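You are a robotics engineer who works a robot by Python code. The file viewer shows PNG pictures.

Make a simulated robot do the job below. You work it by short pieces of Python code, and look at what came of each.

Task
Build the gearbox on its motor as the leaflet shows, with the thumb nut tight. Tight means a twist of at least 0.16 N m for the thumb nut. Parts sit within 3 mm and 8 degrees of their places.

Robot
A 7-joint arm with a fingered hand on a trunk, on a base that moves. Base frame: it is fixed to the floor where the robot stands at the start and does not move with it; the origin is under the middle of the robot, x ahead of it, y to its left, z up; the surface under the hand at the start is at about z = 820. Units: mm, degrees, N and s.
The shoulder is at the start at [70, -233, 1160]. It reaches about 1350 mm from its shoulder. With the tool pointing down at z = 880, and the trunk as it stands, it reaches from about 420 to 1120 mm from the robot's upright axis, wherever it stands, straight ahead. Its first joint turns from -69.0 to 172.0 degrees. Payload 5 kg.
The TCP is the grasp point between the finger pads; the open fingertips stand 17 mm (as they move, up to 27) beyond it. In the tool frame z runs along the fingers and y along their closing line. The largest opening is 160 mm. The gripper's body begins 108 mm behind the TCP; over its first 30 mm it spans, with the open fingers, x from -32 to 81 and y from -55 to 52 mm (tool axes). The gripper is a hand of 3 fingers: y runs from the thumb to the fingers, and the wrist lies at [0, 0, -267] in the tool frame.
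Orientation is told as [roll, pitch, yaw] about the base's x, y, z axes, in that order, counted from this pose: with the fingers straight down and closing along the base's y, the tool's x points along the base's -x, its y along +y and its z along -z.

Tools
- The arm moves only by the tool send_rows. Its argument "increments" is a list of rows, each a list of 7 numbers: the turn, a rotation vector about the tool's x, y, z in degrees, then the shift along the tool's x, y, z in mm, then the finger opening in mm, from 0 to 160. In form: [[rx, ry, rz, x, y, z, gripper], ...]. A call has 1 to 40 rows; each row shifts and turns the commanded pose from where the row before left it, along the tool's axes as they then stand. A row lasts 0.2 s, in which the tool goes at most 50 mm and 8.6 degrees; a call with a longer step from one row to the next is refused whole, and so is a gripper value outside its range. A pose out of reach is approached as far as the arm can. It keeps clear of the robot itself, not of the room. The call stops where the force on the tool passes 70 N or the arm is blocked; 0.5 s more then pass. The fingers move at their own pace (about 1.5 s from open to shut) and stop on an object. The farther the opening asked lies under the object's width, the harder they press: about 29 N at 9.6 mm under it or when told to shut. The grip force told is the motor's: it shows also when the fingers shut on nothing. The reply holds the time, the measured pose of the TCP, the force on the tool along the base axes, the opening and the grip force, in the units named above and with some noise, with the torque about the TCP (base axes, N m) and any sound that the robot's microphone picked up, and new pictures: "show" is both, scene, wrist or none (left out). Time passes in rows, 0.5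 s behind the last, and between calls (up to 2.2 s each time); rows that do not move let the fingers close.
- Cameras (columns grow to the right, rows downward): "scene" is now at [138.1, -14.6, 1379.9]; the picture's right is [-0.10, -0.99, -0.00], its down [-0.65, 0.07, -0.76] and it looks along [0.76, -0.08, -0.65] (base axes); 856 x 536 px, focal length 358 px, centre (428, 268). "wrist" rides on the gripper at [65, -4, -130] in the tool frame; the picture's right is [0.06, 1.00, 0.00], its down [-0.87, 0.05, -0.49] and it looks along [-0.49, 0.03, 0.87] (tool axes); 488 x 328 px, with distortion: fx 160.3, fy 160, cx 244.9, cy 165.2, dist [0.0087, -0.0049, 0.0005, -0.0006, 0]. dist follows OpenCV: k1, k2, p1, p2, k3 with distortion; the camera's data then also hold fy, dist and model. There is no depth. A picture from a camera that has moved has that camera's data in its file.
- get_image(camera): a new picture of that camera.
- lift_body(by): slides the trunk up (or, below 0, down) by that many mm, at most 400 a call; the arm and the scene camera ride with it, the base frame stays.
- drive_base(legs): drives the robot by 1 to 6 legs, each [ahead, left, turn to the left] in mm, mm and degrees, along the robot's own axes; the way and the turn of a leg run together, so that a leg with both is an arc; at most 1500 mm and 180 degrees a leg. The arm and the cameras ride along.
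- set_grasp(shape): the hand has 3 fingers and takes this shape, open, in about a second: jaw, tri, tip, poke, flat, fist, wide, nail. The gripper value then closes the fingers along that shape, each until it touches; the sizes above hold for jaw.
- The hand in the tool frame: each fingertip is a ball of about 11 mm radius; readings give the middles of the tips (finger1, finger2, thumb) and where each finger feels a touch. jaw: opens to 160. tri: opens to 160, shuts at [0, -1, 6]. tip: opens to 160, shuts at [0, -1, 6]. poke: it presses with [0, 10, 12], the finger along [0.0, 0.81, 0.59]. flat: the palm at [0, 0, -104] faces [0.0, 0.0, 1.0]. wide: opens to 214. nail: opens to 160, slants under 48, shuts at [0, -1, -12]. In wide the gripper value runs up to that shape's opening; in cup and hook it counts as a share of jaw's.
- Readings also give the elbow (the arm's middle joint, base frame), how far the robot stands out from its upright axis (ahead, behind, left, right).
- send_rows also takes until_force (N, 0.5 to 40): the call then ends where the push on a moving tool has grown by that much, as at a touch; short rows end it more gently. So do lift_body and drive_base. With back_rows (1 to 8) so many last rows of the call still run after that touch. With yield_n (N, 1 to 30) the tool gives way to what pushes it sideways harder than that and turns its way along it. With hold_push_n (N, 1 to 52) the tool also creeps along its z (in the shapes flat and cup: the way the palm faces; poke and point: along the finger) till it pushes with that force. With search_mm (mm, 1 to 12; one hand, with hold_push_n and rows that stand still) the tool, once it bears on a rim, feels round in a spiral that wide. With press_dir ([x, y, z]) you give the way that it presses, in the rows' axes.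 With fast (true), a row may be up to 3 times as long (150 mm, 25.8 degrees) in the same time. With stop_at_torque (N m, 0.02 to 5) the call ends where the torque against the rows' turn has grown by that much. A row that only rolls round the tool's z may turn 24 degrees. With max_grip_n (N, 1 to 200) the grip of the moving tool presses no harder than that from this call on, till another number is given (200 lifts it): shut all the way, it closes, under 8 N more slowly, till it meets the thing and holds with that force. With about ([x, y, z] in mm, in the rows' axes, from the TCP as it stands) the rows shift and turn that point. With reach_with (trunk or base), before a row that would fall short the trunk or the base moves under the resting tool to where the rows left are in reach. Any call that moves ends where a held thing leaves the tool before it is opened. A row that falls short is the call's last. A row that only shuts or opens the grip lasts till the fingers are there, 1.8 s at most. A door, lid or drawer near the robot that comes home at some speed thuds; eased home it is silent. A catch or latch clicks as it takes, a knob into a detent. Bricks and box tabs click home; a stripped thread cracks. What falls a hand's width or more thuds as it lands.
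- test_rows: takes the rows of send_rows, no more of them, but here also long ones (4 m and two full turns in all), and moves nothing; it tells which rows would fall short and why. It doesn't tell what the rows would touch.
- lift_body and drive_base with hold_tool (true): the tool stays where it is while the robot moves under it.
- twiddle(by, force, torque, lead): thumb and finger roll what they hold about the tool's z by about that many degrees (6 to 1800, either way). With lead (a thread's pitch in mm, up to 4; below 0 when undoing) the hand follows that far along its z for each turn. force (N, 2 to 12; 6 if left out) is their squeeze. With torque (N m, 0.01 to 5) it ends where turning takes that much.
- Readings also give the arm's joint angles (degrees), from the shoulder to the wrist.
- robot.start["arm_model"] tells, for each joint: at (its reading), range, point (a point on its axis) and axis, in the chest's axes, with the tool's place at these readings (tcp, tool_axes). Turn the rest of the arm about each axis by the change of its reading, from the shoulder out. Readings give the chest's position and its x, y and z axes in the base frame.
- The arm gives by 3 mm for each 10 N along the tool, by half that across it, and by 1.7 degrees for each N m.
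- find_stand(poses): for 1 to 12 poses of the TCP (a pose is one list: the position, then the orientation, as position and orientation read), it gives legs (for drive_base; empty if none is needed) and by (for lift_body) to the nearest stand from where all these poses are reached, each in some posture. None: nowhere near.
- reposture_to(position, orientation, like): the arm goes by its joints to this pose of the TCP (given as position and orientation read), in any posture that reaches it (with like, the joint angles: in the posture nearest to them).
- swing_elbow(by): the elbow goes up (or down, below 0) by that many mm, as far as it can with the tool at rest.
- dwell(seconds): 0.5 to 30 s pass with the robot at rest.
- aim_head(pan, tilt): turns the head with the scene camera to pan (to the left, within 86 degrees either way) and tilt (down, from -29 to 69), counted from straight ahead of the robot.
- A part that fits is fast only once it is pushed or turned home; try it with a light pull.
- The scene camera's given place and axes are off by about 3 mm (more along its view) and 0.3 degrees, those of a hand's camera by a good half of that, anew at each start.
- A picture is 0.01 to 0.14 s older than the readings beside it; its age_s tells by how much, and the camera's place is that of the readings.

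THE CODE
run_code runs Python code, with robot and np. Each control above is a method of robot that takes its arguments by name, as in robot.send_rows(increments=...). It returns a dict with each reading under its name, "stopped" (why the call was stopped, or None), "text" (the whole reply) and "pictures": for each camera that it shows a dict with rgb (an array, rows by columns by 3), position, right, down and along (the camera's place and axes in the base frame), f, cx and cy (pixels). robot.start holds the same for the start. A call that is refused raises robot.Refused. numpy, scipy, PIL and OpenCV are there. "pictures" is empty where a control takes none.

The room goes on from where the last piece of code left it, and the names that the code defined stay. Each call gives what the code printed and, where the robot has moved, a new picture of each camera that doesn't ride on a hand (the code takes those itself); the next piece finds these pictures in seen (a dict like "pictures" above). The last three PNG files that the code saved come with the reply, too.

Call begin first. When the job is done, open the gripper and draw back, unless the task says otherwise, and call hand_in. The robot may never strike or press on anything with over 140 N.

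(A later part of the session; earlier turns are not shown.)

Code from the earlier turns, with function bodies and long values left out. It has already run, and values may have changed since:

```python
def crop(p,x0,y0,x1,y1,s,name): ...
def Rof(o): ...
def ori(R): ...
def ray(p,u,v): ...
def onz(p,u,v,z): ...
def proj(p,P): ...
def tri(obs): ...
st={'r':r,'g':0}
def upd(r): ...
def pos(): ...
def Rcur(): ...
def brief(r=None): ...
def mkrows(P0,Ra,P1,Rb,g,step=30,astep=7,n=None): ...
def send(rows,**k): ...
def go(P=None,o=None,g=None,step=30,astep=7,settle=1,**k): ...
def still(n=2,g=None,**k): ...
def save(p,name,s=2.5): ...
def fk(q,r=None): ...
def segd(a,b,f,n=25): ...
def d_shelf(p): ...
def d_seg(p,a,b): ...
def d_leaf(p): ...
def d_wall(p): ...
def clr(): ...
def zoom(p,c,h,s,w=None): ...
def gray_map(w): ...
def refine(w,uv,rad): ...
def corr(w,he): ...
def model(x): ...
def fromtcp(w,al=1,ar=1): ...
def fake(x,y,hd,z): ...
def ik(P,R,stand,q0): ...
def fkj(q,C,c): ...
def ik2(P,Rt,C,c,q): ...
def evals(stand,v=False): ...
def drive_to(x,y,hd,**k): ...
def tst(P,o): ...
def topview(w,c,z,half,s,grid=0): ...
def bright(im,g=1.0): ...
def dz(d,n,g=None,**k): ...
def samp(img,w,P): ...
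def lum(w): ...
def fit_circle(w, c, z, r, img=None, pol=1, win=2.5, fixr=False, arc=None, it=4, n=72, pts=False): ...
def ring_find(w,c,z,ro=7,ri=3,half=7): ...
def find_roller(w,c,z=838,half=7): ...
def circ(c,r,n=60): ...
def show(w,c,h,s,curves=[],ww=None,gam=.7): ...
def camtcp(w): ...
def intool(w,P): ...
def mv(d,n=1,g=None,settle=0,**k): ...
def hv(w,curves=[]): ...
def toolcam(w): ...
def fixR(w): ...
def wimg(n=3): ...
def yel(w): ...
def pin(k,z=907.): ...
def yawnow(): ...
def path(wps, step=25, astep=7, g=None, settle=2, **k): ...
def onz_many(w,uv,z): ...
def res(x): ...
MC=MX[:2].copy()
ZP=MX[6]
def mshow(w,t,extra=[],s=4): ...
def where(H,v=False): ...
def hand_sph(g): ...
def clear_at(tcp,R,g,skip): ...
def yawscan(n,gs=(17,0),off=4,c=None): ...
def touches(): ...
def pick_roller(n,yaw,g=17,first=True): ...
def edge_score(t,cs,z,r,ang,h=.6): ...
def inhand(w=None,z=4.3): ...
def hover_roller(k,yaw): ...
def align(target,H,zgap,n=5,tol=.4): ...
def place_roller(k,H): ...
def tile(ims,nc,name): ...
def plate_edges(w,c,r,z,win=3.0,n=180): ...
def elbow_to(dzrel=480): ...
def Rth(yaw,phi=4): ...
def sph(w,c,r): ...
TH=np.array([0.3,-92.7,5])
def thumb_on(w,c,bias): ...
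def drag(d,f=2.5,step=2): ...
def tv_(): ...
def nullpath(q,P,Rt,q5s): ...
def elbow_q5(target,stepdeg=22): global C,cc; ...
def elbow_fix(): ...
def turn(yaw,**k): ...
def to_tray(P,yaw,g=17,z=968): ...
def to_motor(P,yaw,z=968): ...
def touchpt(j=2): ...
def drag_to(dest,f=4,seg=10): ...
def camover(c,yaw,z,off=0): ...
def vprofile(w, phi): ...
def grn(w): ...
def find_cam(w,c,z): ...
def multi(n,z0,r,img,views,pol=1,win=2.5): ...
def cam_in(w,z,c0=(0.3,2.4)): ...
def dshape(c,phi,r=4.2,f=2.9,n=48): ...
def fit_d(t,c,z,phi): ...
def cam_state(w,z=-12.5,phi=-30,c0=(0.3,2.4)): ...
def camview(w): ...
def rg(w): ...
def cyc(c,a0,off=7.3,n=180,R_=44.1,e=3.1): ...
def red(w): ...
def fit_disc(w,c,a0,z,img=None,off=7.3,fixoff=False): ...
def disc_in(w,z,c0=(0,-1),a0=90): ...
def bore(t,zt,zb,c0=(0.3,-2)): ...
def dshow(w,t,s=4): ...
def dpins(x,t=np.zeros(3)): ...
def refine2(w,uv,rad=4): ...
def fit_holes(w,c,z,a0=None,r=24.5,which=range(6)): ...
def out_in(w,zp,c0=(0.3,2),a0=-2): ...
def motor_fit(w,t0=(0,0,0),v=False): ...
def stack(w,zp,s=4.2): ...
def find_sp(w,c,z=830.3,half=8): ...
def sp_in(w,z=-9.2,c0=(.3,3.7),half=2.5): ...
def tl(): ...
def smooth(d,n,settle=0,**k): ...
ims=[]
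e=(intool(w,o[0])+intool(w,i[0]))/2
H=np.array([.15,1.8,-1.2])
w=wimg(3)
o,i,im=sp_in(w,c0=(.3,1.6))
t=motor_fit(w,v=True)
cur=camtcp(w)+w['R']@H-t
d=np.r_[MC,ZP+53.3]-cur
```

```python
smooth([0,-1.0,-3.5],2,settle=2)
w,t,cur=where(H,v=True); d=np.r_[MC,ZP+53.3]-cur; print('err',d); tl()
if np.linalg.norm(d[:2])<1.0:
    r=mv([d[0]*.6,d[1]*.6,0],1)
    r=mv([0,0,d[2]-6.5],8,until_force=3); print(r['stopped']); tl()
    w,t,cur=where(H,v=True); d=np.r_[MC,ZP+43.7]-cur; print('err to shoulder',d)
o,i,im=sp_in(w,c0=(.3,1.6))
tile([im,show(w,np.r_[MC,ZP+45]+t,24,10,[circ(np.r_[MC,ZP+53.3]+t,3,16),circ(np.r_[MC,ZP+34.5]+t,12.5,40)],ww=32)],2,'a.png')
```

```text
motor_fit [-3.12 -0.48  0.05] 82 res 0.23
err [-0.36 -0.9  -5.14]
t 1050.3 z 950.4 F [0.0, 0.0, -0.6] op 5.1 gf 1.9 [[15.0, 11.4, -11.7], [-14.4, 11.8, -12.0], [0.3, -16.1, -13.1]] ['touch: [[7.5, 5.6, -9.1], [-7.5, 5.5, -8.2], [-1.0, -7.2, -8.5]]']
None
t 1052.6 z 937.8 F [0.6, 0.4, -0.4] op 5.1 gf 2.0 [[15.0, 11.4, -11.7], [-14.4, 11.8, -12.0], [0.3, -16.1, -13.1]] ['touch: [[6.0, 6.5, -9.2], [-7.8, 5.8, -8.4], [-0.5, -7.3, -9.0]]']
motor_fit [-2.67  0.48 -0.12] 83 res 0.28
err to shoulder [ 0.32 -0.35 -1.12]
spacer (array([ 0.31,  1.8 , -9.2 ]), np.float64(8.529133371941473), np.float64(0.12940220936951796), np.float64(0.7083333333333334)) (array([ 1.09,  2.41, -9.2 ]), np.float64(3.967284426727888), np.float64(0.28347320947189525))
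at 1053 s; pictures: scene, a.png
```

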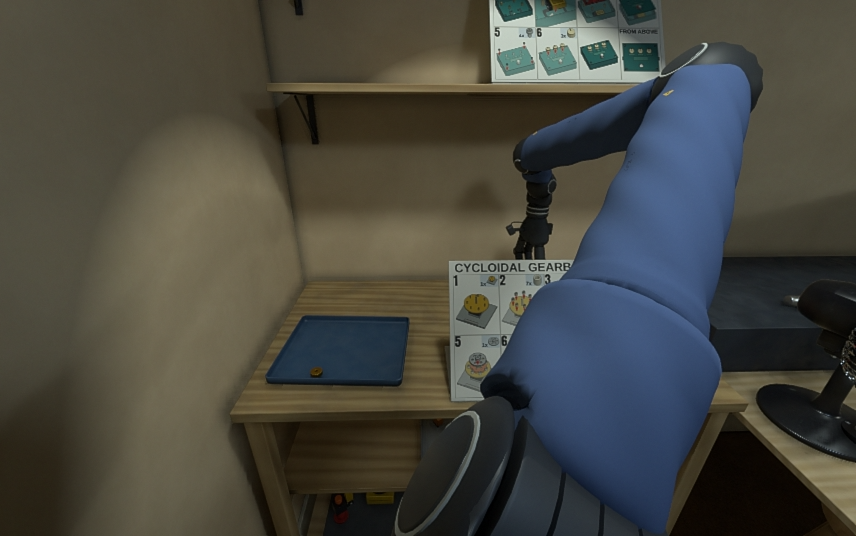

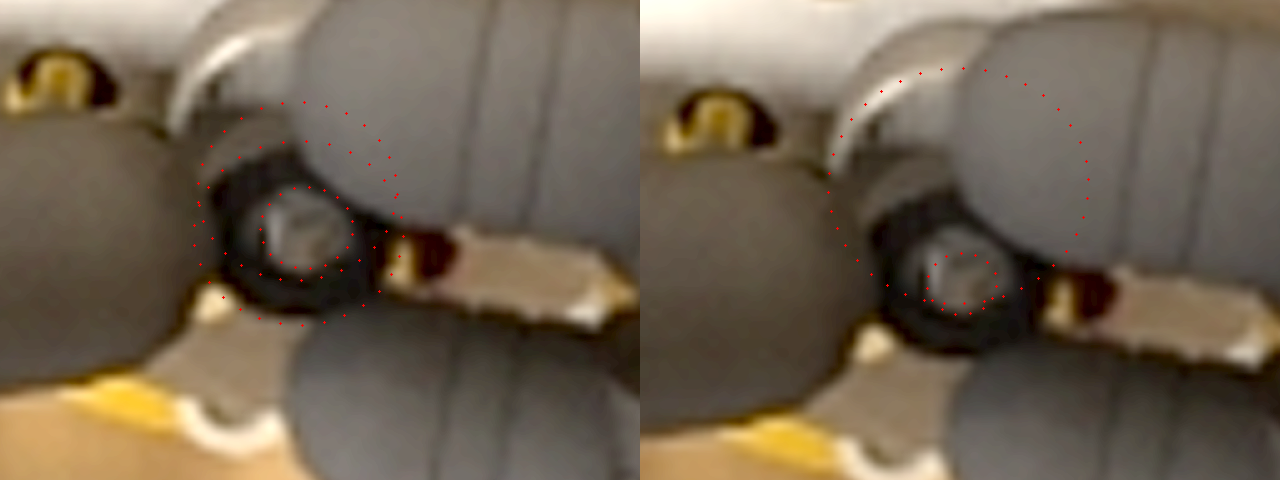

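```python
mv([.2,-.1,0],1)
r=mv([0,0,-12],15,until_force=2.5); print(r['stopped']); tl()
still(2); tl()
w,t,cur=where(H,v=True); print('bottom above ZP',cur[2]-ZP,'xy',cur[:2]-MC)
o,i,im=sp_in(w,c0=(.3,1.6))
tile([im,show(w,np.r_[MC,ZP+45]+t,24,10,[circ(np.r_[MC,ZP+53.3]+t,3,16),circ(np.r_[MC,ZP+34.5]+t,12.5,40)],ww=32)],2,'a.png')
```

```text
stopped in row 8: the held thing left the tool; the commanded pose is now the measured one
t 1055.1 z 935.7 F [0.1, -0.2, -0.3] op 0.0 gf 1.8 [[14.9, 7.9, -11.8], [-14.7, 8.3, -12.3], [0.0, -12.7, -11.3]] ['touch: [-, -, [1.3, -5.2, -0.9]]']
t 1055.8 z 935.4 F [-3.4, 1.6, 1.1] op 0.0 gf 2.1 [[14.6, 7.6, -12.0], [-15.1, 6.7, -12.5], [-0.4, -13.3, -12.6]] ['touch: [-, -, [-0.2, -5.0, -2.1]]']
motor_fit [-1.22  1.07 -0.02] 85 res 0.20
bottom above ZP 41.01148669712097 xy [-0.73 -0.43]
spacer (array([-0.56,  5.29, -9.2 ]), np.float64(7.257373304935258), np.float64(0.39583051419233595), np.float64(0.6527777777777778)) (array([-0.64,  4.36, -9.2 ]), np.float64(4.62525847703671), np.float64(0.27481000994208893))
at 1056 s; pictures: scene, a.png
```

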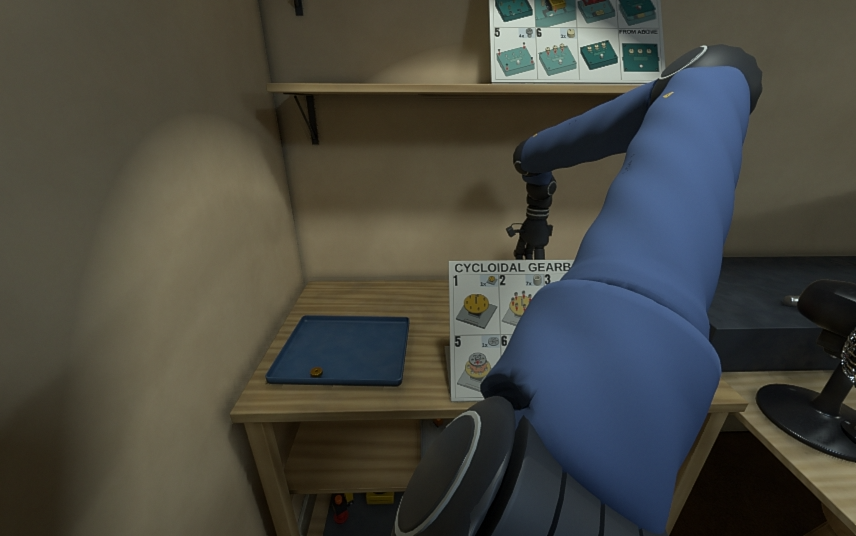

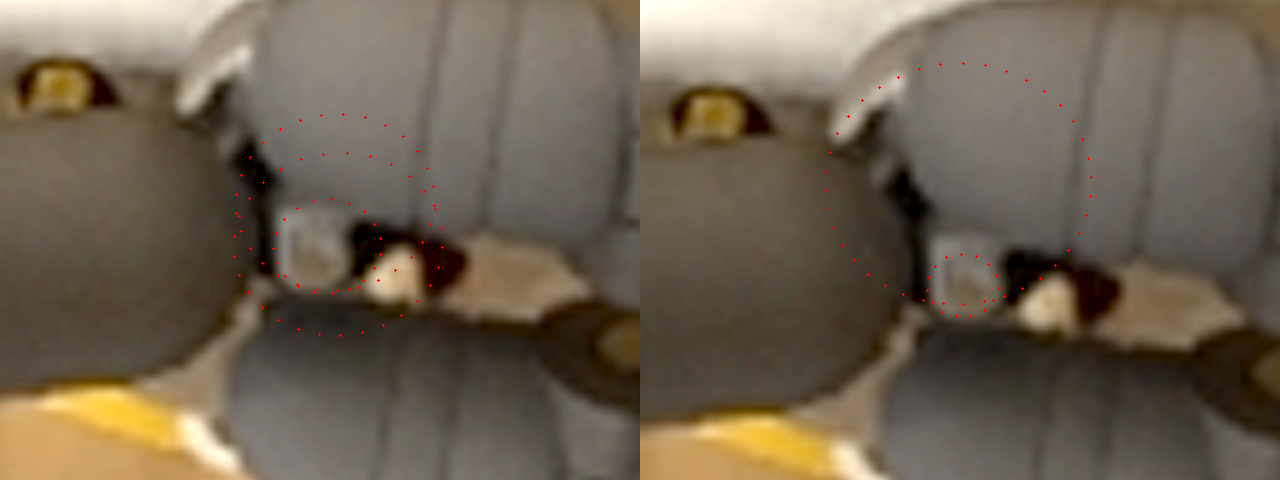

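```python
mv([0,0,2],1); still(3,g=36); mv([0,0,22],4,settle=2); tl()
w=wimg(5); t=motor_fit(w,v=True); w['t']=t
tile([show(w,np.r_[MC,ZP+42]+t,32,14,[],ww=40),show(w,np.r_[MC,ZP+42]+t,32,14,[circ(np.r_[MC,ZP+53.3]+t,3,16),circ(np.r_[MC,ZP+42.5]+t,9,30),circ(np.r_[MC,ZP+34.5]+t,9,30),circ(np.r_[MC,ZP+34.5]+t,12.5,40)],ww=40)],2,'a.png')
```

```text
t 1059.3 z 957.4 F [-0.3, 0.3, 0.1] op 35.5 gf 0.0 [[15.5, 27.8, -12.2], [-15.2, 27.9, -12.8], [0.2, -30.1, -13.4]] []
motor_fit [-1.58  0.93  0.05] 102 res 0.20
at 1059 s; pictures: scene
```

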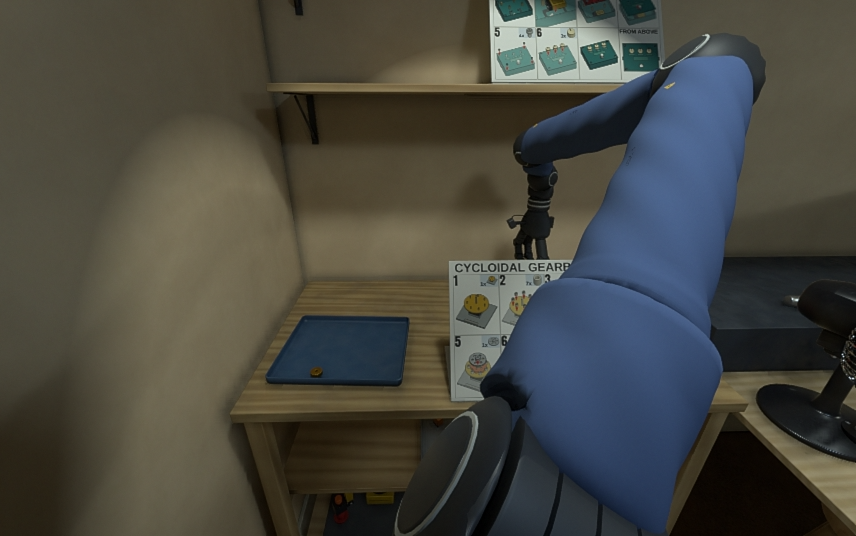

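```python
tile([show(w,np.r_[MC,ZP+42]+t,32,10,[],ww=36),show(w,np.r_[MC,ZP+42]+t,32,10,[circ(np.r_[MC,ZP+53.3]+t,3,16),circ(np.r_[MC,ZP+42.5]+t,9,30),circ(np.r_[MC,ZP+34.5]+t,9,30),circ(np.r_[MC,ZP+34.5]+t,12.5,40)],ww=36)],2,'b.png')
```

```text
at 1059 s; pictures: b.png
```

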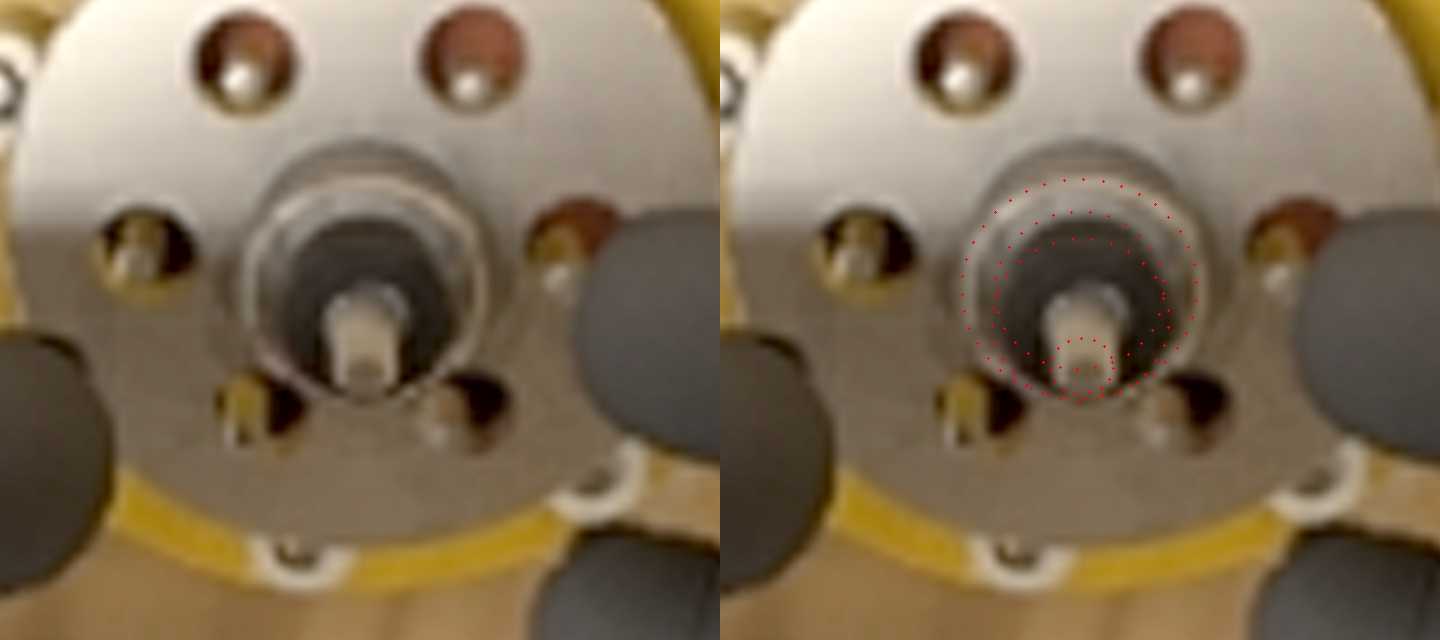

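```python
path([([706,-458,966],-90)],step=12,settle=0)
path([([700,-330,962],-60),([690,-250,955],0)],settle=1); clr()
path([([660,-80,950],30),([610,20,935],60)],step=25,settle=1); elbow_fix(); clr()
turn(170); clr(); brief()
```

```text
clear(axis) shelf 139/139 leaf 254/178 wall 483/483 q [13.2, 130.6, -55.3, 93.2, -50.0, 37.0, 54.2]
clear(axis) shelf 217/217 leaf 275/213 wall 249/249 q [1.7, 124.0, -23.2, 105.8, -60.3, 26.6, 17.1]
clear(axis) shelf 217/217 leaf 275/213 wall 249/249 q [1.7, 124.0, -23.2, 105.8, -60.3, 26.6, 17.1]
clear(axis) shelf 215/215 leaf 277/214 wall 248/248 q [1.1, 124.5, -23.4, 105.7, -59.5, 27.3, -32.7]
clear(axis) shelf 215/215 leaf 275/213 wall 248/248 q [2.0, 123.2, -22.7, 105.5, -61.7, 26.6, -83.2]
clear(axis) shelf 217/217 leaf 276/214 wall 248/248 q [1.5, 124.2, -23.4, 105.8, -59.8, 26.9, -92.8]
positi=[609.1, 21.1, 935.7] | orient=[-0.1, 0.0, 170.2] | contac=[-0.5, -0.5, 0.1] | torque=[0.01, 0.04, -0.01] | openin=35.6 | grippe=0.1 | finger=[[15.5, 27.8, -12.2], [-16.0, 29.2, -12.8], [0.2, -30.1, -13.4]] | elbow=[350.2, -297.7, 1461.5] ['stops so far: 1']
at 1076 s; pictures: scene
```

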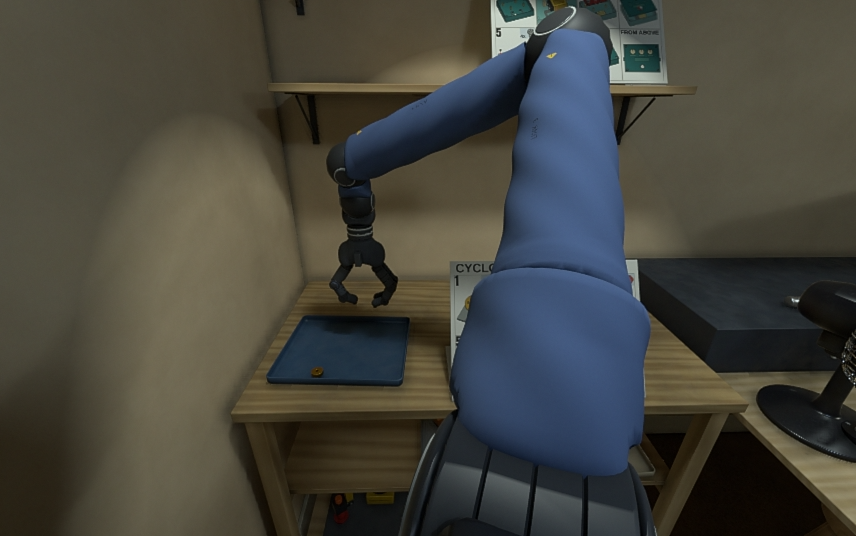

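```python
NC=np.array([485.,136.])
path([([500,125,900],170)],g=46,step=20,settle=1); elbow_fix()
path([([487,134,872],170)],g=46,step=10,settle=3); clr(); brief()
w=wimg(5)
o=fit_circle(w,NC,838,14,pol=0,win=3); print(o)
o=fit_circle(w,o[0][:2],838,14,pol=0,win=1.5); print(o)
tile([show(w,o[0],60,5,[],ww=80),show(w,o[0],25,12,[circ(o[0],14,40)],ww=30)],2,'b.png')
```

```text
clear(axis) shelf 311/347 leaf 289/300 wall 162/154 q [-12.0, 121.6, -6.1, 118.6, -58.0, 17.6, -72.8]
positi=[487.6, 134.0, 873.5] | orient=[-0.1, 0.0, 170.1] | contac=[-0.3, 0.5, 0.2] | mean f=[-0.11, 0.38, 0.07] | torque=[0.01, -0.01, -0.01] | openin=47.3 | grippe=0.1 | finger=[[15.4, 33.0, -11.8], [-15.0, 33.6, -10.6], [0.0, -35.0, -12.5]] | elbow=[389.5, -240.0, 1435.6] ['stops so far: 1']
(array([487.1 , 136.21, 838.  ]), np.float64(13.311101094983954), np.float64(0.11560469913295623), np.float64(1.0))
(array([487.1 , 136.21, 838.  ]), np.float64(13.312945728251004), np.float64(0.10785137189783178), np.float64(1.0))
at 1079 s; pictures: scene, b.png
```

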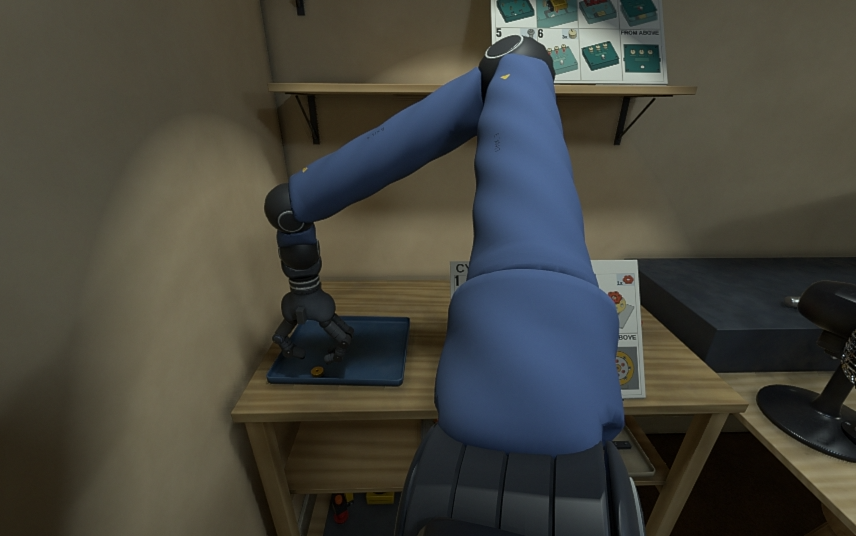

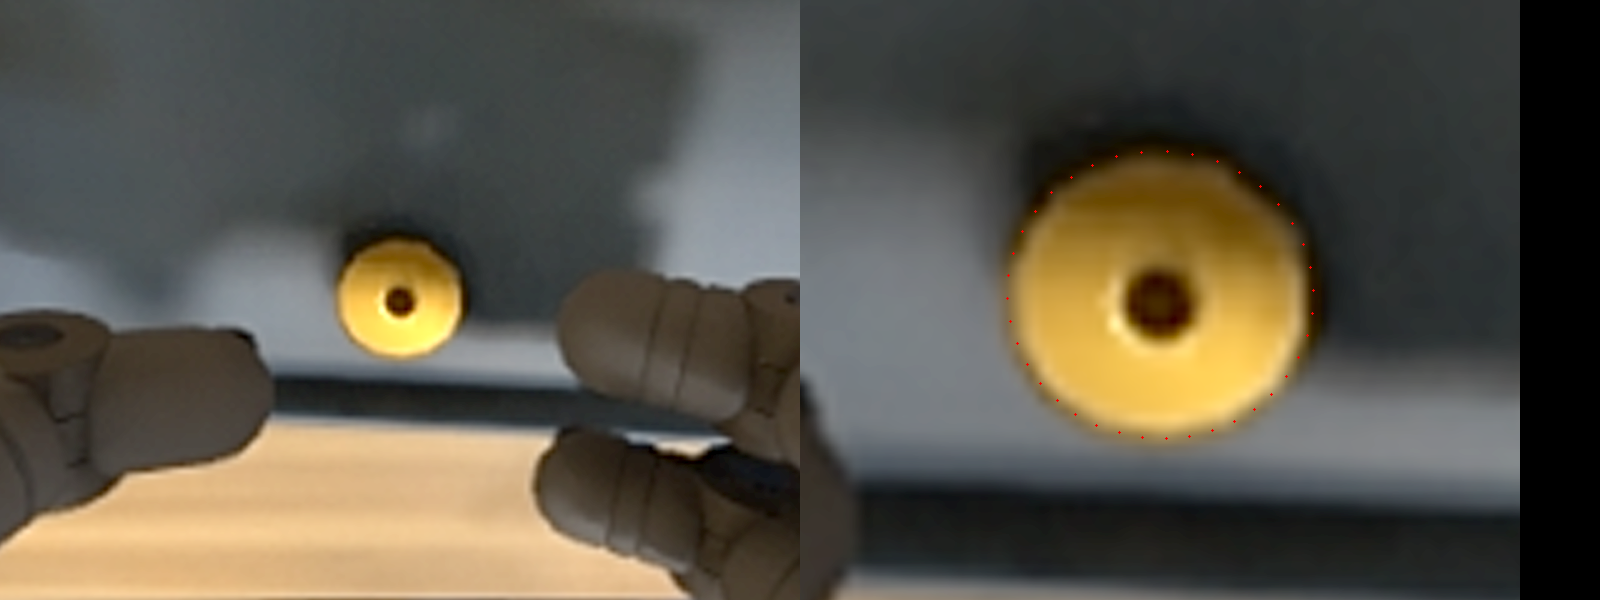

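```python
NC=np.array([487.1,136.2])
R=Rth(170,4); P=np.r_[NC,872]-R@TH; print(P)
path([([P[0],P[1],895],170)],step=15,settle=1)
upd(robot.set_grasp(shape='jaw')); st['g']=160
go(P,R,g=160,step=10,settle=3); brief(); clr()
w=wimg(4); o=fit_circle(w,NC,838,13.4,pol=0,win=3); print(o)
tp=camtcp(w)+w['R']@TH; print('ball',tp)
tile([show(w,np.r_[NC,838],70,5,[circ(o[0],13.4,30)],ww=100)],1,'b.png')
```

```text
[470.81  45.53 883.45]
positi=[471.3, 46.6, 884.2] | orient=[4.1, 0.1, 169.7] | contac=[0.7, 0.7, 0.1] | mean f=[0.03, 0.17, -0.13] | torque=[-0.03, 0.0, -0.01] | openin=159.4 | grippe=0.2 | finger=[[14.9, 91.5, 6.9], [-15.0, 89.7, 6.1], [0.2, -92.1, 5.4]] | elbow=[363.4, -292.7, 1451.9] ['stops so far: 1']
clear(axis) shelf 326/346 leaf 274/220 wall 223/223 q [-0.2, 122.4, -18.3, 123.0, -61.4, 18.4, -76.2]
(array([485.73, 134.94, 838.  ]), np.float64(13.672479973974971), np.float64(0.10473227480808944), np.float64(0.6527777777777778))
ball [486.68 135.62 871.07]
at 1083 s; pictures: scene, b.png
```

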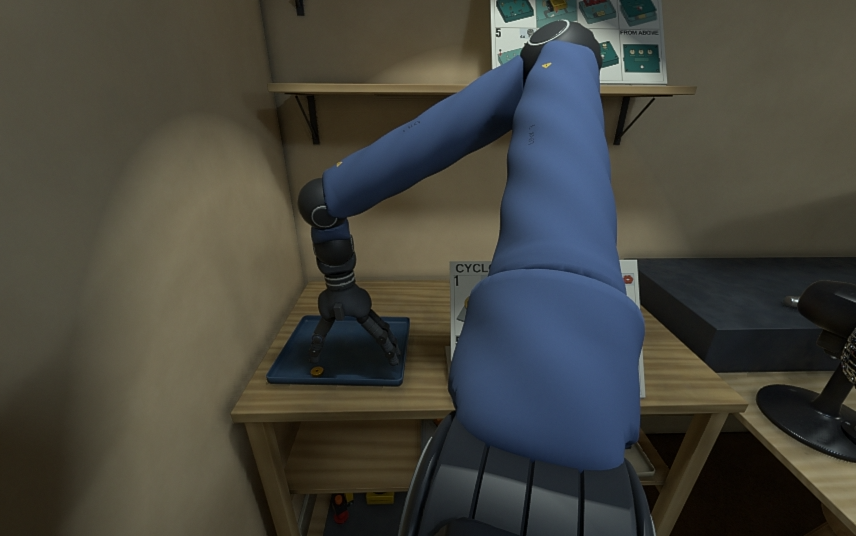

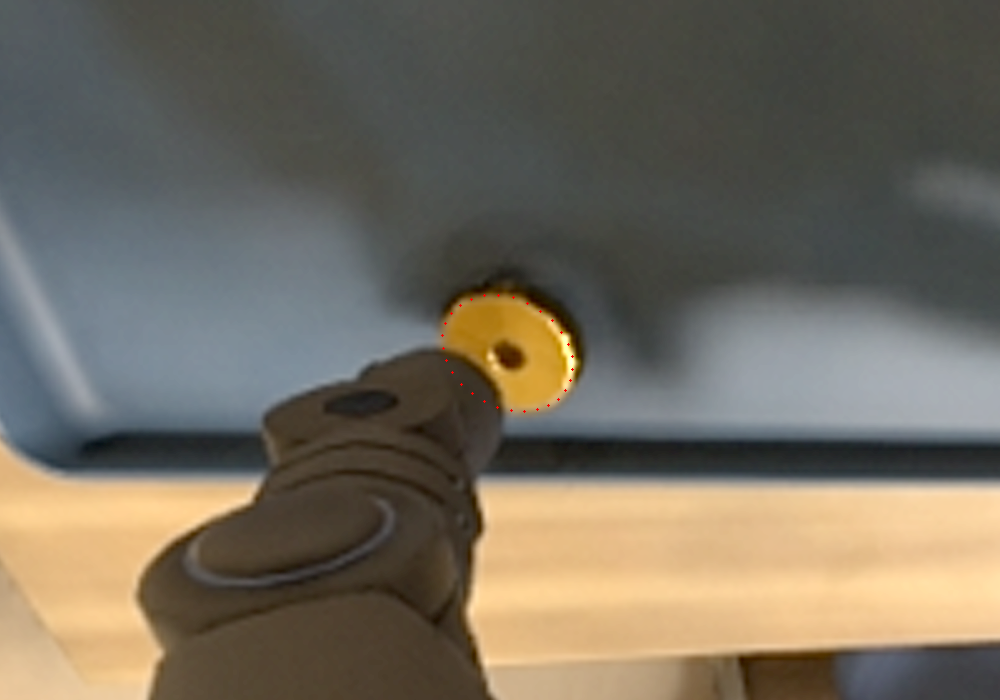

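```python
tp=camtcp(w)+w['R']@TH; d=np.r_[o[0][:2]+[-1,0.5],857]-tp
mv(d,4,settle=2,until_force=4)
r=mv([0,0,-13],16,until_force=2); print(r['stopped']); still(2); print('ball',pos()+Rcur()@TH,touchpt())
ims=[]; still(3,hold_push_n=3)
for k in range(3):
    r=mv([9,-1.5,0],7,settle=1,hold_push_n=3); tq=touchpt(); print(pos()+Rcur()@TH,r['contact_force'],tq)
    w=wimg(1); tp=pos()+Rcur()@TH; ims.append(show(w,np.r_[tp[:2],838],35,5,[],ww=45))
    if tq is None or np.linalg.norm(tq[:2]-TH[:2])>5: print('slipping'); break
tp=pos()+Rcur()@TH
mv([0,0,10],5); mv([0,0,25],4,settle=2)
w=wimg(4); o=fit_circle(w,tp[:2],838,13.4,pol=0,win=4); print(o); brief()
tile(ims+[show(w,o[0],35,5,[circ(o[0],13.4,30)],ww=45)],2,'b.png')
```

```text
stopped in row 14: the force on the tool changed by as much as was asked; the commanded pose now lies on the row's line, as far along as the tool got
ball [486.13 137.7  847.47] [  0.6 -94.1  15.6]
[494.62 135.29 847.53] [-1.3, -0.3, 3.3] [  1.4 -93.1  15.3]
[504.02 134.17 846.77] [-0.4, 1.0, 2.5] [  0.8 -92.7  14.9]
[512.32 131.99 847.53] [-0.9, 0.1, 3.2] [  0.7 -93.6  14.1]
(array([511.5 , 131.84, 838.  ]), np.float64(13.760383853843678), np.float64(0.15896867838602002), np.float64(0.75))
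positi=[495.6, 41.4, 892.9] | orient=[4.2, 0.4, 169.9] | contac=[-0.1, -0.8, 0.4] | mean f=[0.27, -0.26, 0.44] | torque=[0.0, -0.02, -0.01] | openin=159.7 | grippe=0.1 | finger=[[14.9, 91.5, 6.9], [-15.0, 89.7, 6.1], [0.0, -91.3, 5.5]] | elbow=[357.2, -294.0, 1453.3] ['stops so far: 1']
at 1098 s; pictures: scene, b.png
```

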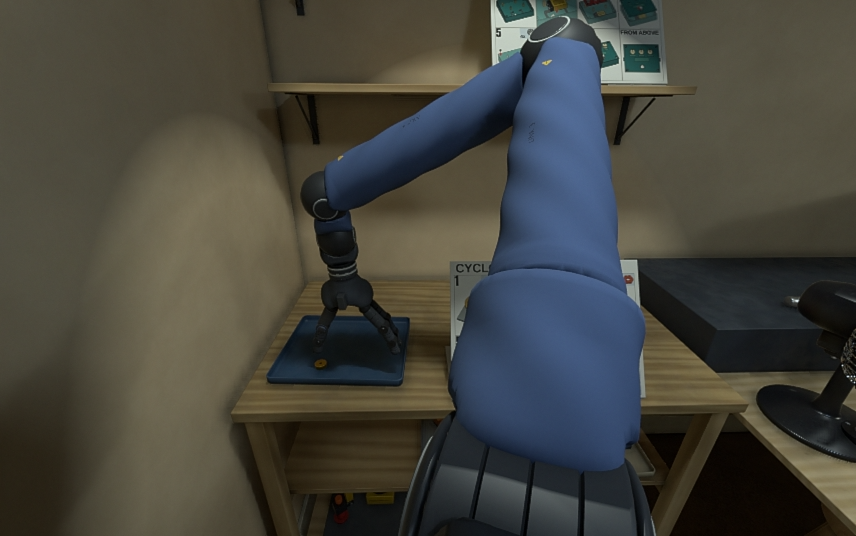

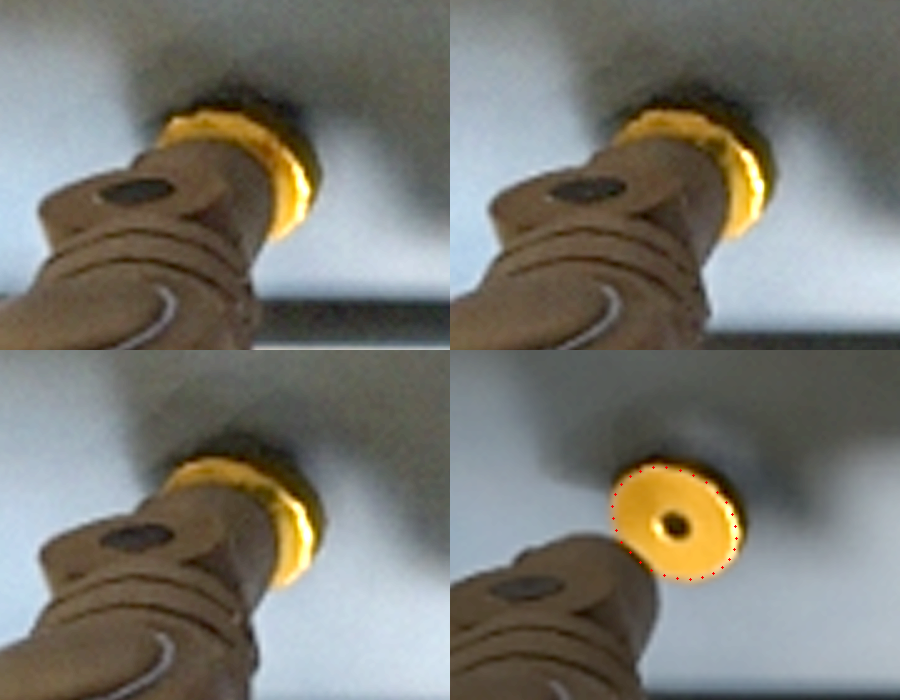

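```python
NC=np.array([512.3,132.6])
go([505,70,900],[0,0,170],step=12,settle=0)
upd(robot.set_grasp(shape='nail')); still(6,g=38)
path([([512.3,133.5,890],170)],step=15,settle=0)
path([([512.3,133.5,850],170)],step=10,settle=3); clr(); tl()
def nut(w,c,z=837.3):
    o=fit_circle(w,c[:2],z,13.5,pol=0,win=3); o=fit_circle(w,o[0][:2],z,13.5,pol=0,win=1.5); i=fit_circle(w,o[0][:2],z,3.3,pol=0,win=1.3); return o,i
w=wimg(4); o,i=nut(w,NC); print(o,i); print(intool(w,o[0]),intool(w,i[0]))
tile([show(w,o[0],50,7,[circ(o[0],o[1],30),circ(i[0],i[1],12)],ww=70)],1,'b.png')
```

```text
clear(axis) shelf 299/338 leaf 268/301 wall 159/153 q [-15.0, 120.0, -5.5, 115.0, -57.7, 16.8, -75.4]
t 1106.5 z 850.2 F [0.1, -0.1, -0.4] op 38.0 gf 0.1 [[15.4, 29.1, -11.9], [-15.2, 28.4, -10.6], [0.1, -30.5, -12.6]] []
(array([511.27, 130.64, 837.3 ]), np.float64(13.405419042399695), np.float64(0.09973576889055202), np.float64(1.0)) (array([510.76, 130.79, 837.3 ]), np.float64(3.6144941580154457), np.float64(0.014430061114644399), np.float64(0.6805555555555556))
[-0.1   1.79 13.44] [-0.63  1.74 13.44]
at 1107 s; pictures: scene, b.png
```

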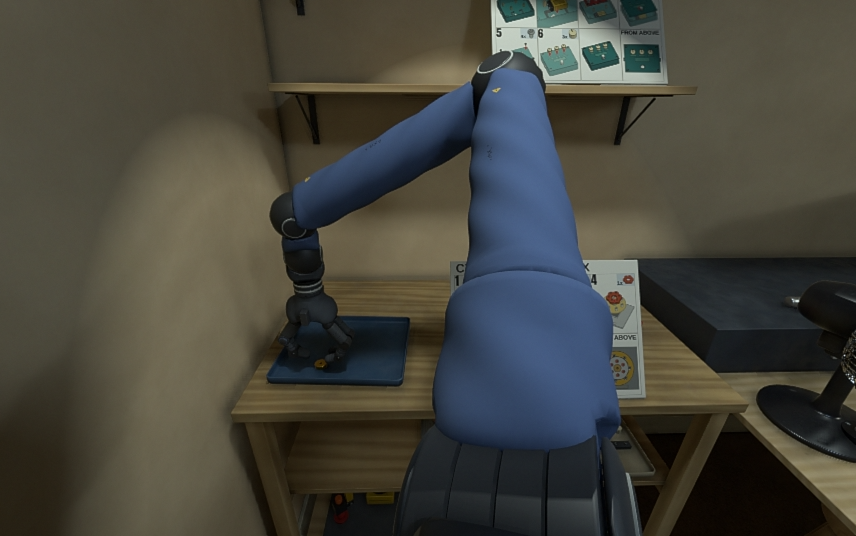

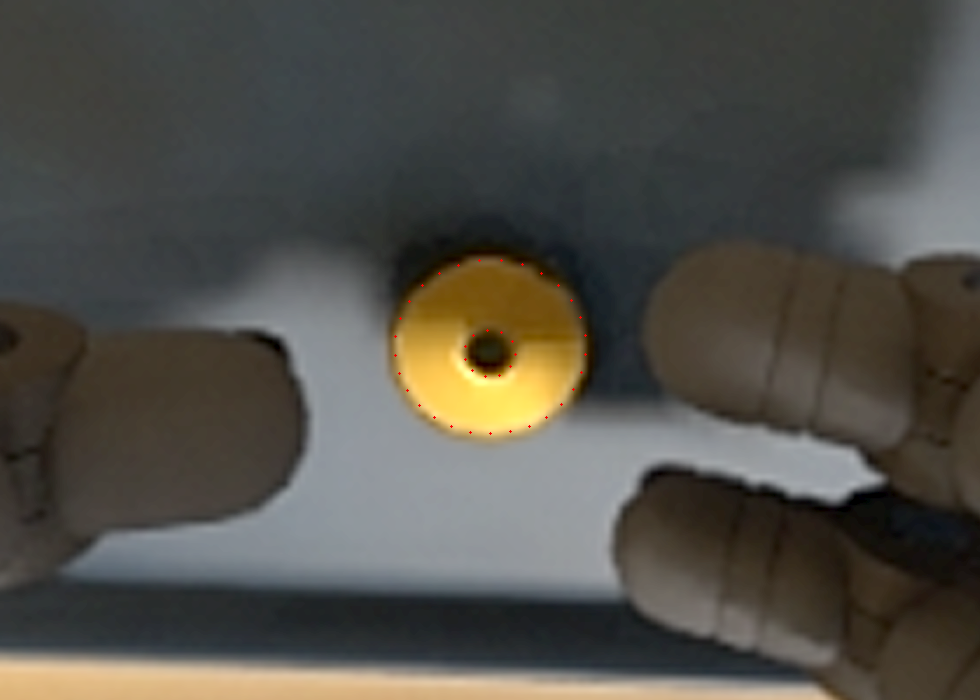

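```python
mv(Rcur()@np.array([-.4,.5,0])+[0,0,-20],5,settle=1)
r=mv([0,0,-11],11,until_force=3); print(r['stopped']); tl()
still(3,hold_push_n=2); tl()
w=wimg(3); o,i=nut(w,NC); print(intool(w,o[0]),intool(w,i[0]))
r=still(1,g=0,max_grip_n=5,hold_push_n=2); tl()
r=still(3,g=0,hold_push_n=2); tl()
smooth([0,0,10],4); tl()
def nut_in(w,z=-14.3,c=(0,1.5)):
    t=toolcam(w); o=fit_circle(t,np.array(c),z,13.5,pol=0,win=2); i=fit_circle(t,o[0][:2],z,3.4,pol=0,win=1.3); print('nut',o,i[:3])
    return o,i,show(t,np.r_[0,2,z],30,9,[circ(o[0],o[1],40),circ(i[0],i[1],14)],ww=38)
w=wimg(4); o,i,im=nut_in(w); tile([im],1,'b.png')
```

```text
stopped in row 10: the force on the tool changed by as much as was asked; the commanded pose now lies on the row's line, as far along as the tool got
t 1110.4 z 822.2 F [0.2, -0.3, -0.6] op 38.1 gf 0.0 [[14.9, 29.4, -11.3], [-15.1, 30.2, -11.8], [0.1, -30.5, -12.6]] []
t 1111.1 z 823.3 F [-0.3, -0.6, 2.5] op 38.6 gf 0.1 [[14.9, 29.4, -11.3], [-15.1, 30.2, -11.8], [0.1, -30.5, -12.6]] ['touch: [[16.5, 23.8, -1.0], [-14.4, 24.6, -0.5], -]']
[  0.5    1.48 -14.17] [ -0.04   1.54 -14.17]
t 1112.2 z 823.1 F [0.0, 0.0, 3.3] op 19.8 gf 3.1 [[14.4, 18.8, -12.4], [-15.3, 19.4, -11.8], [0.1, -23.5, -12.6]] ['touch: [[10.6, 12.8, -10.3], [-12.3, 13.6, -7.9], [-1.5, -17.5, -8.4]]']
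t 1113.0 z 821.5 F [0.0, -0.2, 1.6] op 18.6 gf 3.6 [[14.3, 17.5, -12.0], [-15.3, 19.4, -11.8], [0.0, -22.6, -14.4]] ['touch: [[11.2, 14.9, -7.7], [-10.2, 12.1, -10.8], [-1.0, -14.9, -12.1]]']
t 1114.1 z 830.7 F [-1.6, 0.4, -1.0] op 18.7 gf 4.7 [[14.3, 17.5, -12.0], [-15.3, 19.4, -11.8], [-0.7, -21.9, -13.3]] ['touch: [[8.2, 11.8, -12.2], [-10.8, 11.8, -11.9], [-0.2, -12.0, -13.2]]']
nut (array([  0.04,   1.12, -14.3 ]), np.float64(13.530823062609487), np.float64(0.1975778181616903), np.float64(0.9444444444444444)) (array([ -0.57,   0.97, -14.3 ]), np.float64(3.396352283883061), np.float64(0.09692286553569907))
at 1114 s; pictures: scene, b.png
```

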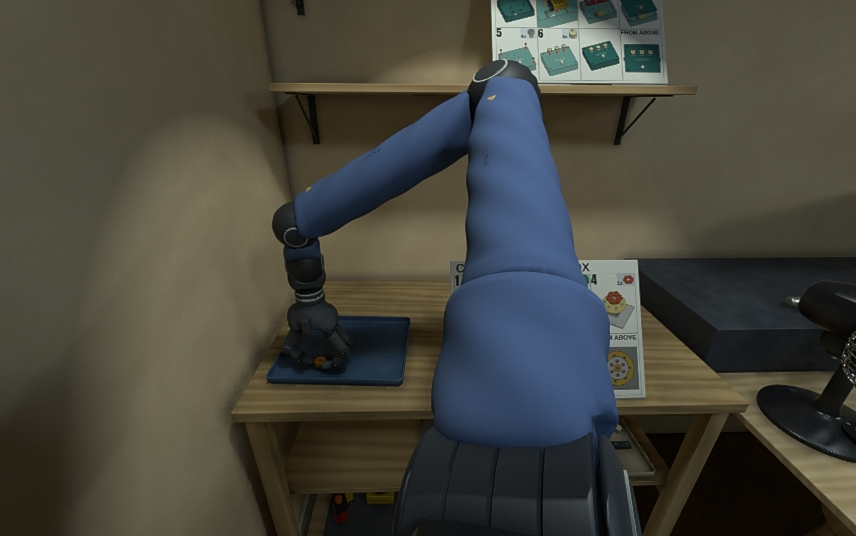

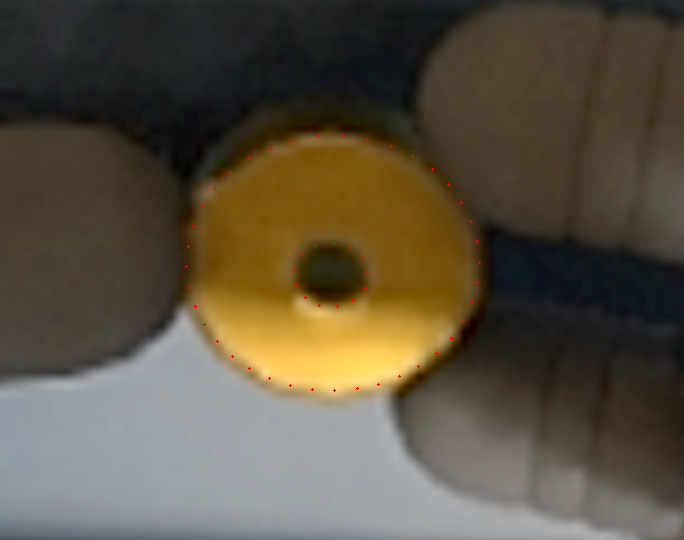

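```python
ims=[]
for k in range(2):
    smooth([50,-50,0],10); tl(); smooth([-50,50,0],10); tl()
    w=wimg(3); o,i,im=nut_in(w); ims.append(im)
    if touches()<3: break
tile(ims,2,'b.png')
```

```text
t 1116.3 z 832.2 F [0.9, -0.8, -0.3] op 18.0 gf 5.2 [[14.3, 17.5, -12.0], [-15.3, 19.4, -11.8], [-0.7, -21.9, -13.3]] ['touch: [[9.7, 11.1, -11.9], [-9.9, 12.0, -13.1], [-1.2, -12.2, -13.6]]']
t 1118.6 z 831.7 F [0.2, 0.1, -0.2] op 18.0 gf 4.9 [[14.3, 17.5, -12.0], [-15.3, 19.4, -11.8], [-0.7, -21.9, -13.3]] ['touch: [[9.2, 11.0, -11.6], [-10.6, 11.5, -12.7], [-0.7, -13.4, -12.9]]']
nut (array([ -0.06,   1.09, -14.3 ]), np.float64(13.537354015484148), np.float64(0.20598071614074875), np.float64(0.9722222222222222)) (array([ -0.62,   0.98, -14.3 ]), np.float64(3.3843776741430855), np.float64(0.09960067333244749))
t 1121.1 z 833.0 F [0.3, 0.5, 0.2] op 18.0 gf 5.3 [[14.3, 17.5, -12.0], [-15.3, 19.4, -11.8], [-0.7, -21.9, -13.3]] ['touch: [[9.6, 10.8, -11.6], [-9.5, 11.1, -12.9], [-0.7, -12.9, -12.3]]']
t 1123.6 z 832.3 F [0.4, -0.6, -1.0] op 18.0 gf 4.5 [[14.3, 17.5, -12.0], [-15.3, 19.4, -11.8], [-0.7, -21.9, -13.3]] ['touch: [[9.2, 11.0, -11.4], [-9.8, 11.3, -11.9], [-0.4, -12.9, -12.9]]']
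nut (array([ -0.1 ,   1.09, -14.3 ]), np.float64(13.540679715688922), np.float64(0.2065713473761006), np.float64(0.9722222222222222)) (array([ -0.65,   0.96, -14.3 ]), np.float64(3.3950024156369074), np.float64(0.09615211720620254))
at 1124 s; pictures: scene, b.png
```

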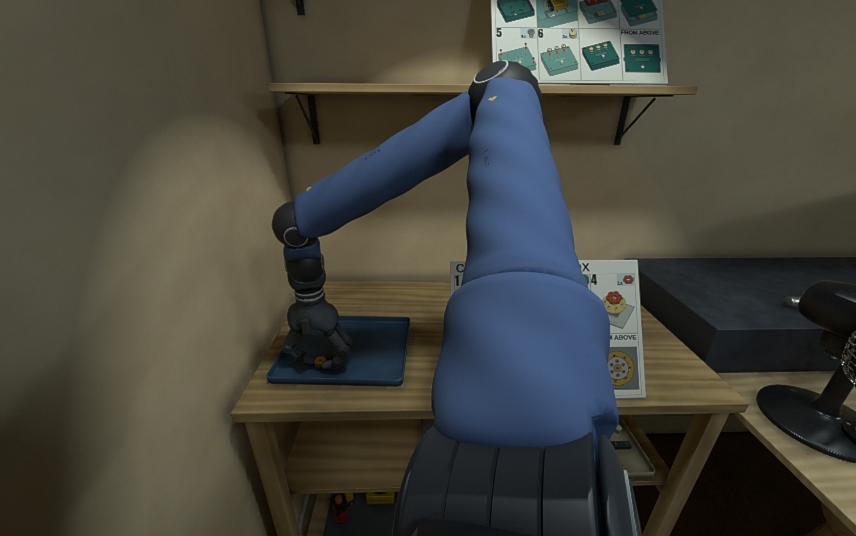

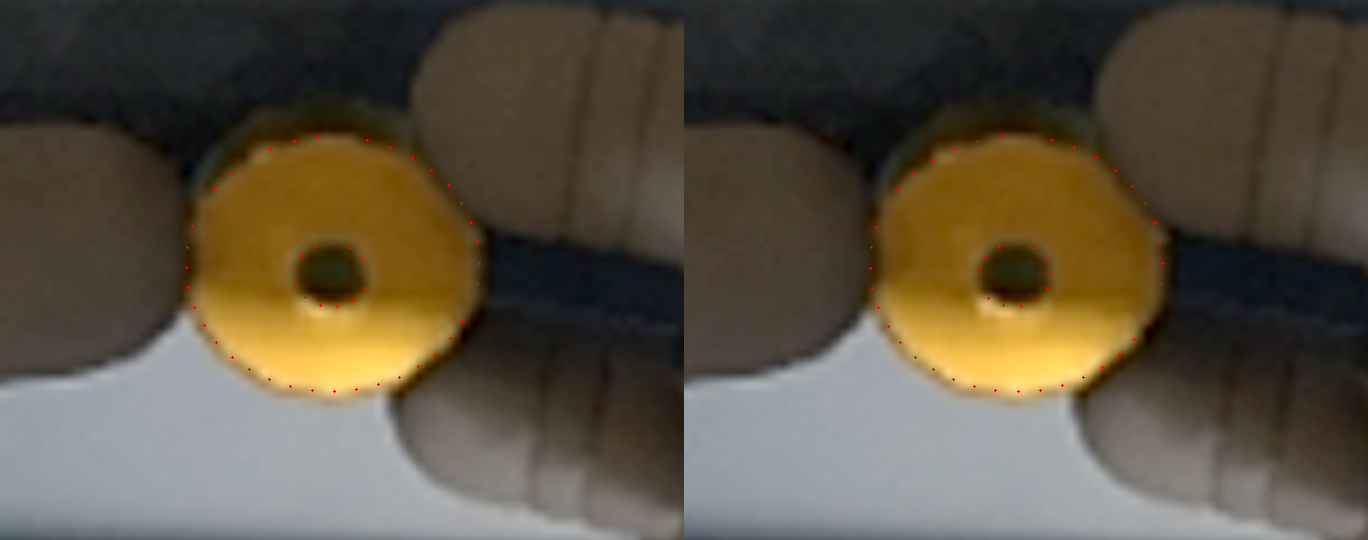

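```python
smooth([0,0,868-pos()[2]],6)
smooth(np.array([610,20,868])-pos(),14); elbow_fix(); tl(); clr()
smooth(np.array([690,-180,868])-pos(),18); elbow_fix(); tl(); clr()
smooth(np.array([705,-295,868])-pos(),12); elbow_fix(); tl(); clr()
assert touches()==3
smooth(np.array([705,-300,962])-pos(),10,settle=1); tl(); clr(); brief()
w=wimg(3); o,i,im=nut_in(w); tile([im],1,'b.png')
```

```text
t 1128.5 z 867.5 F [-0.6, -0.1, -0.6] op 18.0 gf 5.4 [[14.3, 17.5, -12.0], [-15.3, 19.4, -11.8], [-0.7, -21.9, -13.3]] ['touch: [[8.3, 10.5, -11.8], [-10.2, 10.5, -12.0], [-1.8, -13.2, -12.9]]']
clear(axis) shelf 248/253 leaf 224/211 wall 251/251 q [-0.9, 119.4, -24.1, 106.0, -58.1, 21.4, -92.0]
clear(axis) shelf 199/205 leaf 193/162 wall 424/424 q [19.7, 118.8, -49.7, 94.2, -60.4, 24.7, -114.3]
t 1133.5 z 868.1 F [0.0, -0.8, 0.1] op 18.2 gf 4.4 [[14.3, 17.5, -12.0], [-15.3, 19.4, -11.8], [-0.7, -21.9, -13.3]] ['touch: [[8.7, 11.0, -11.6], [-10.4, 10.8, -12.3], [-1.1, -13.5, -12.4]]']
clear(axis) shelf 199/205 leaf 193/162 wall 424/424 q [19.7, 118.8, -49.7, 94.2, -60.4, 24.7, -114.3]
clear(axis) shelf 192/201 leaf 199/189 wall 530/530 q [29.6, 120.3, -62.5, 88.4, -61.3, 26.5, -125.6]
t 1137.0 z 866.7 F [0.2, 1.0, -1.3] op 18.2 gf 4.8 [[14.3, 17.5, -12.0], [-15.3, 19.4, -11.8], [-0.7, -21.9, -13.3]] ['touch: [[9.1, 11.6, -12.7], [-9.9, 11.0, -11.8], [-1.3, -13.0, -12.5]]']
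clear(axis) shelf 192/201 leaf 199/189 wall 530/530 q [29.6, 120.3, -62.5, 88.4, -61.3, 26.5, -125.6]
t 1139.3 z 962.8 F [0.5, 0.0, -0.3] op 18.2 gf 5.0 [[14.3, 17.5, -12.0], [-15.3, 19.4, -11.8], [-0.7, -21.9, -13.3]] ['touch: [[8.8, 11.0, -12.4], [-9.7, 10.5, -12.3], [-1.9, -13.3, -13.1]]']
clear(axis) shelf 113/113 leaf 271/201 wall 526/526 q [26.2, 125.2, -56.0, 86.7, -66.7, 32.2, -128.7]
positi=[704.2, -299.1, 962.8] | orient=[-0.1, 0.1, 169.9] | contac=[0.5, 0.0, -0.3] | torque=[-0.01, 0.01, -0.01] | openin=18.2 | grippe=5.0 | finger=[[14.3, 17.5, -12.0], [-15.3, 19.4, -11.8], [-0.7, -21.9, -13.3]] | elbow=[289.0, -423.8, 1435.6] ['touch: [[8.8, 11.0, -12.4], [-9.7, 10.5, -12.3], [-1.9, -13.3, -13.1]]', 'stops so far: 1']
nut (array([ -0.54,   1.16, -14.3 ]), np.float64(13.126942301755387), np.float64(0.185163940500086), np.float64(0.6805555555555556)) (array([ -0.47,   0.85, -14.3 ]), np.float64(4.094624494555352), np.float64(0.09540580906800811))
at 1139 s; pictures: scene, b.png
```

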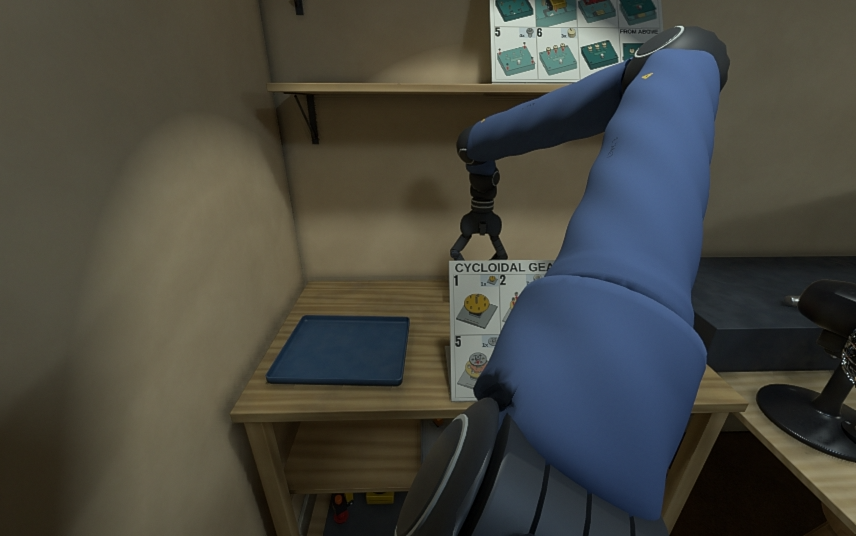

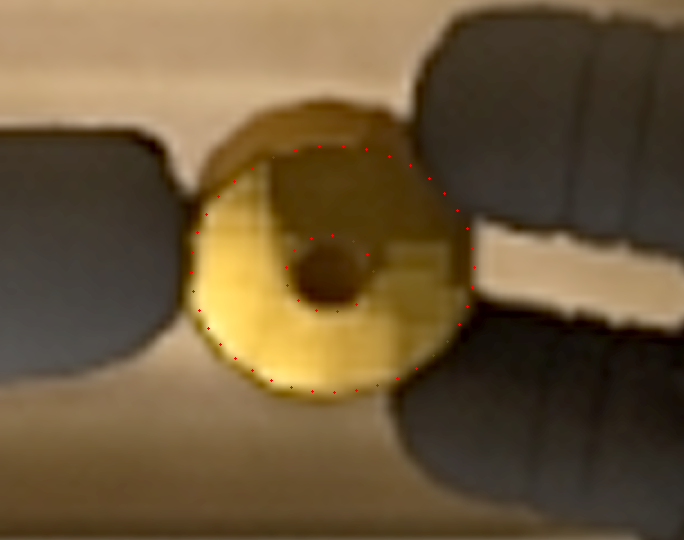

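```python
H=np.array([-.3,1.0,-1.7])
P=np.r_[708.2,-458.2,956]-Rcur()@np.r_[H[:2],0]
smooth(P-pos(),14,settle=2); tl(); clr()
w,t,d=align(np.r_[MC,ZP+53.3],H,4,n=4,tol=.35); print(t); tl()
o,i,im=nut_in(w)
tile([im,mshow(w,t,s=3.5)],2,'b.png')
```

```text
t 1143.2 z 955.7 F [-0.6, 0.0, 0.0] op 18.2 gf 4.7 [[14.3, 17.5, -12.0], [-15.3, 19.4, -11.8], [-0.7, -21.9, -13.3]] ['touch: [[9.0, 12.0, -11.5], [-10.0, 10.9, -12.3], [-1.0, -13.6, -13.1]]']
clear(axis) shelf 117/120 leaf 267/224 wall 668/668 q [29.6, 126.8, -70.5, 76.9, -62.2, 38.0, -141.7]
  err [ 1.06  0.39 -5.18]
  err [ 0.19 -0.54 -0.65]
  err [ 0.01 -0.38  1.64]
  err [ 0.12 -0.44  1.43]
  err [-0.01  0.23 -1.88]
[-0.26  0.93 -0.04]
t 1146.2 z 952.1 F [0.2, 0.9, -0.7] op 18.2 gf 4.7 [[14.3, 17.5, -12.0], [-15.3, 19.4, -11.8], [-0.7, -21.9, -13.3]] ['touch: [[9.1, 11.0, -12.0], [-9.9, 11.3, -12.1], [-0.6, -12.5, -12.4]]']
nut (array([ -0.81,   0.72, -14.3 ]), np.float64(13.521084614302946), np.float64(0.1734438977440309), np.float64(0.8055555555555556)) (array([ -0.57,   0.68, -14.3 ]), np.float64(3.3529314148551914), np.float64(0.20093223328375132))
at 1146 s; pictures: scene, b.png
```

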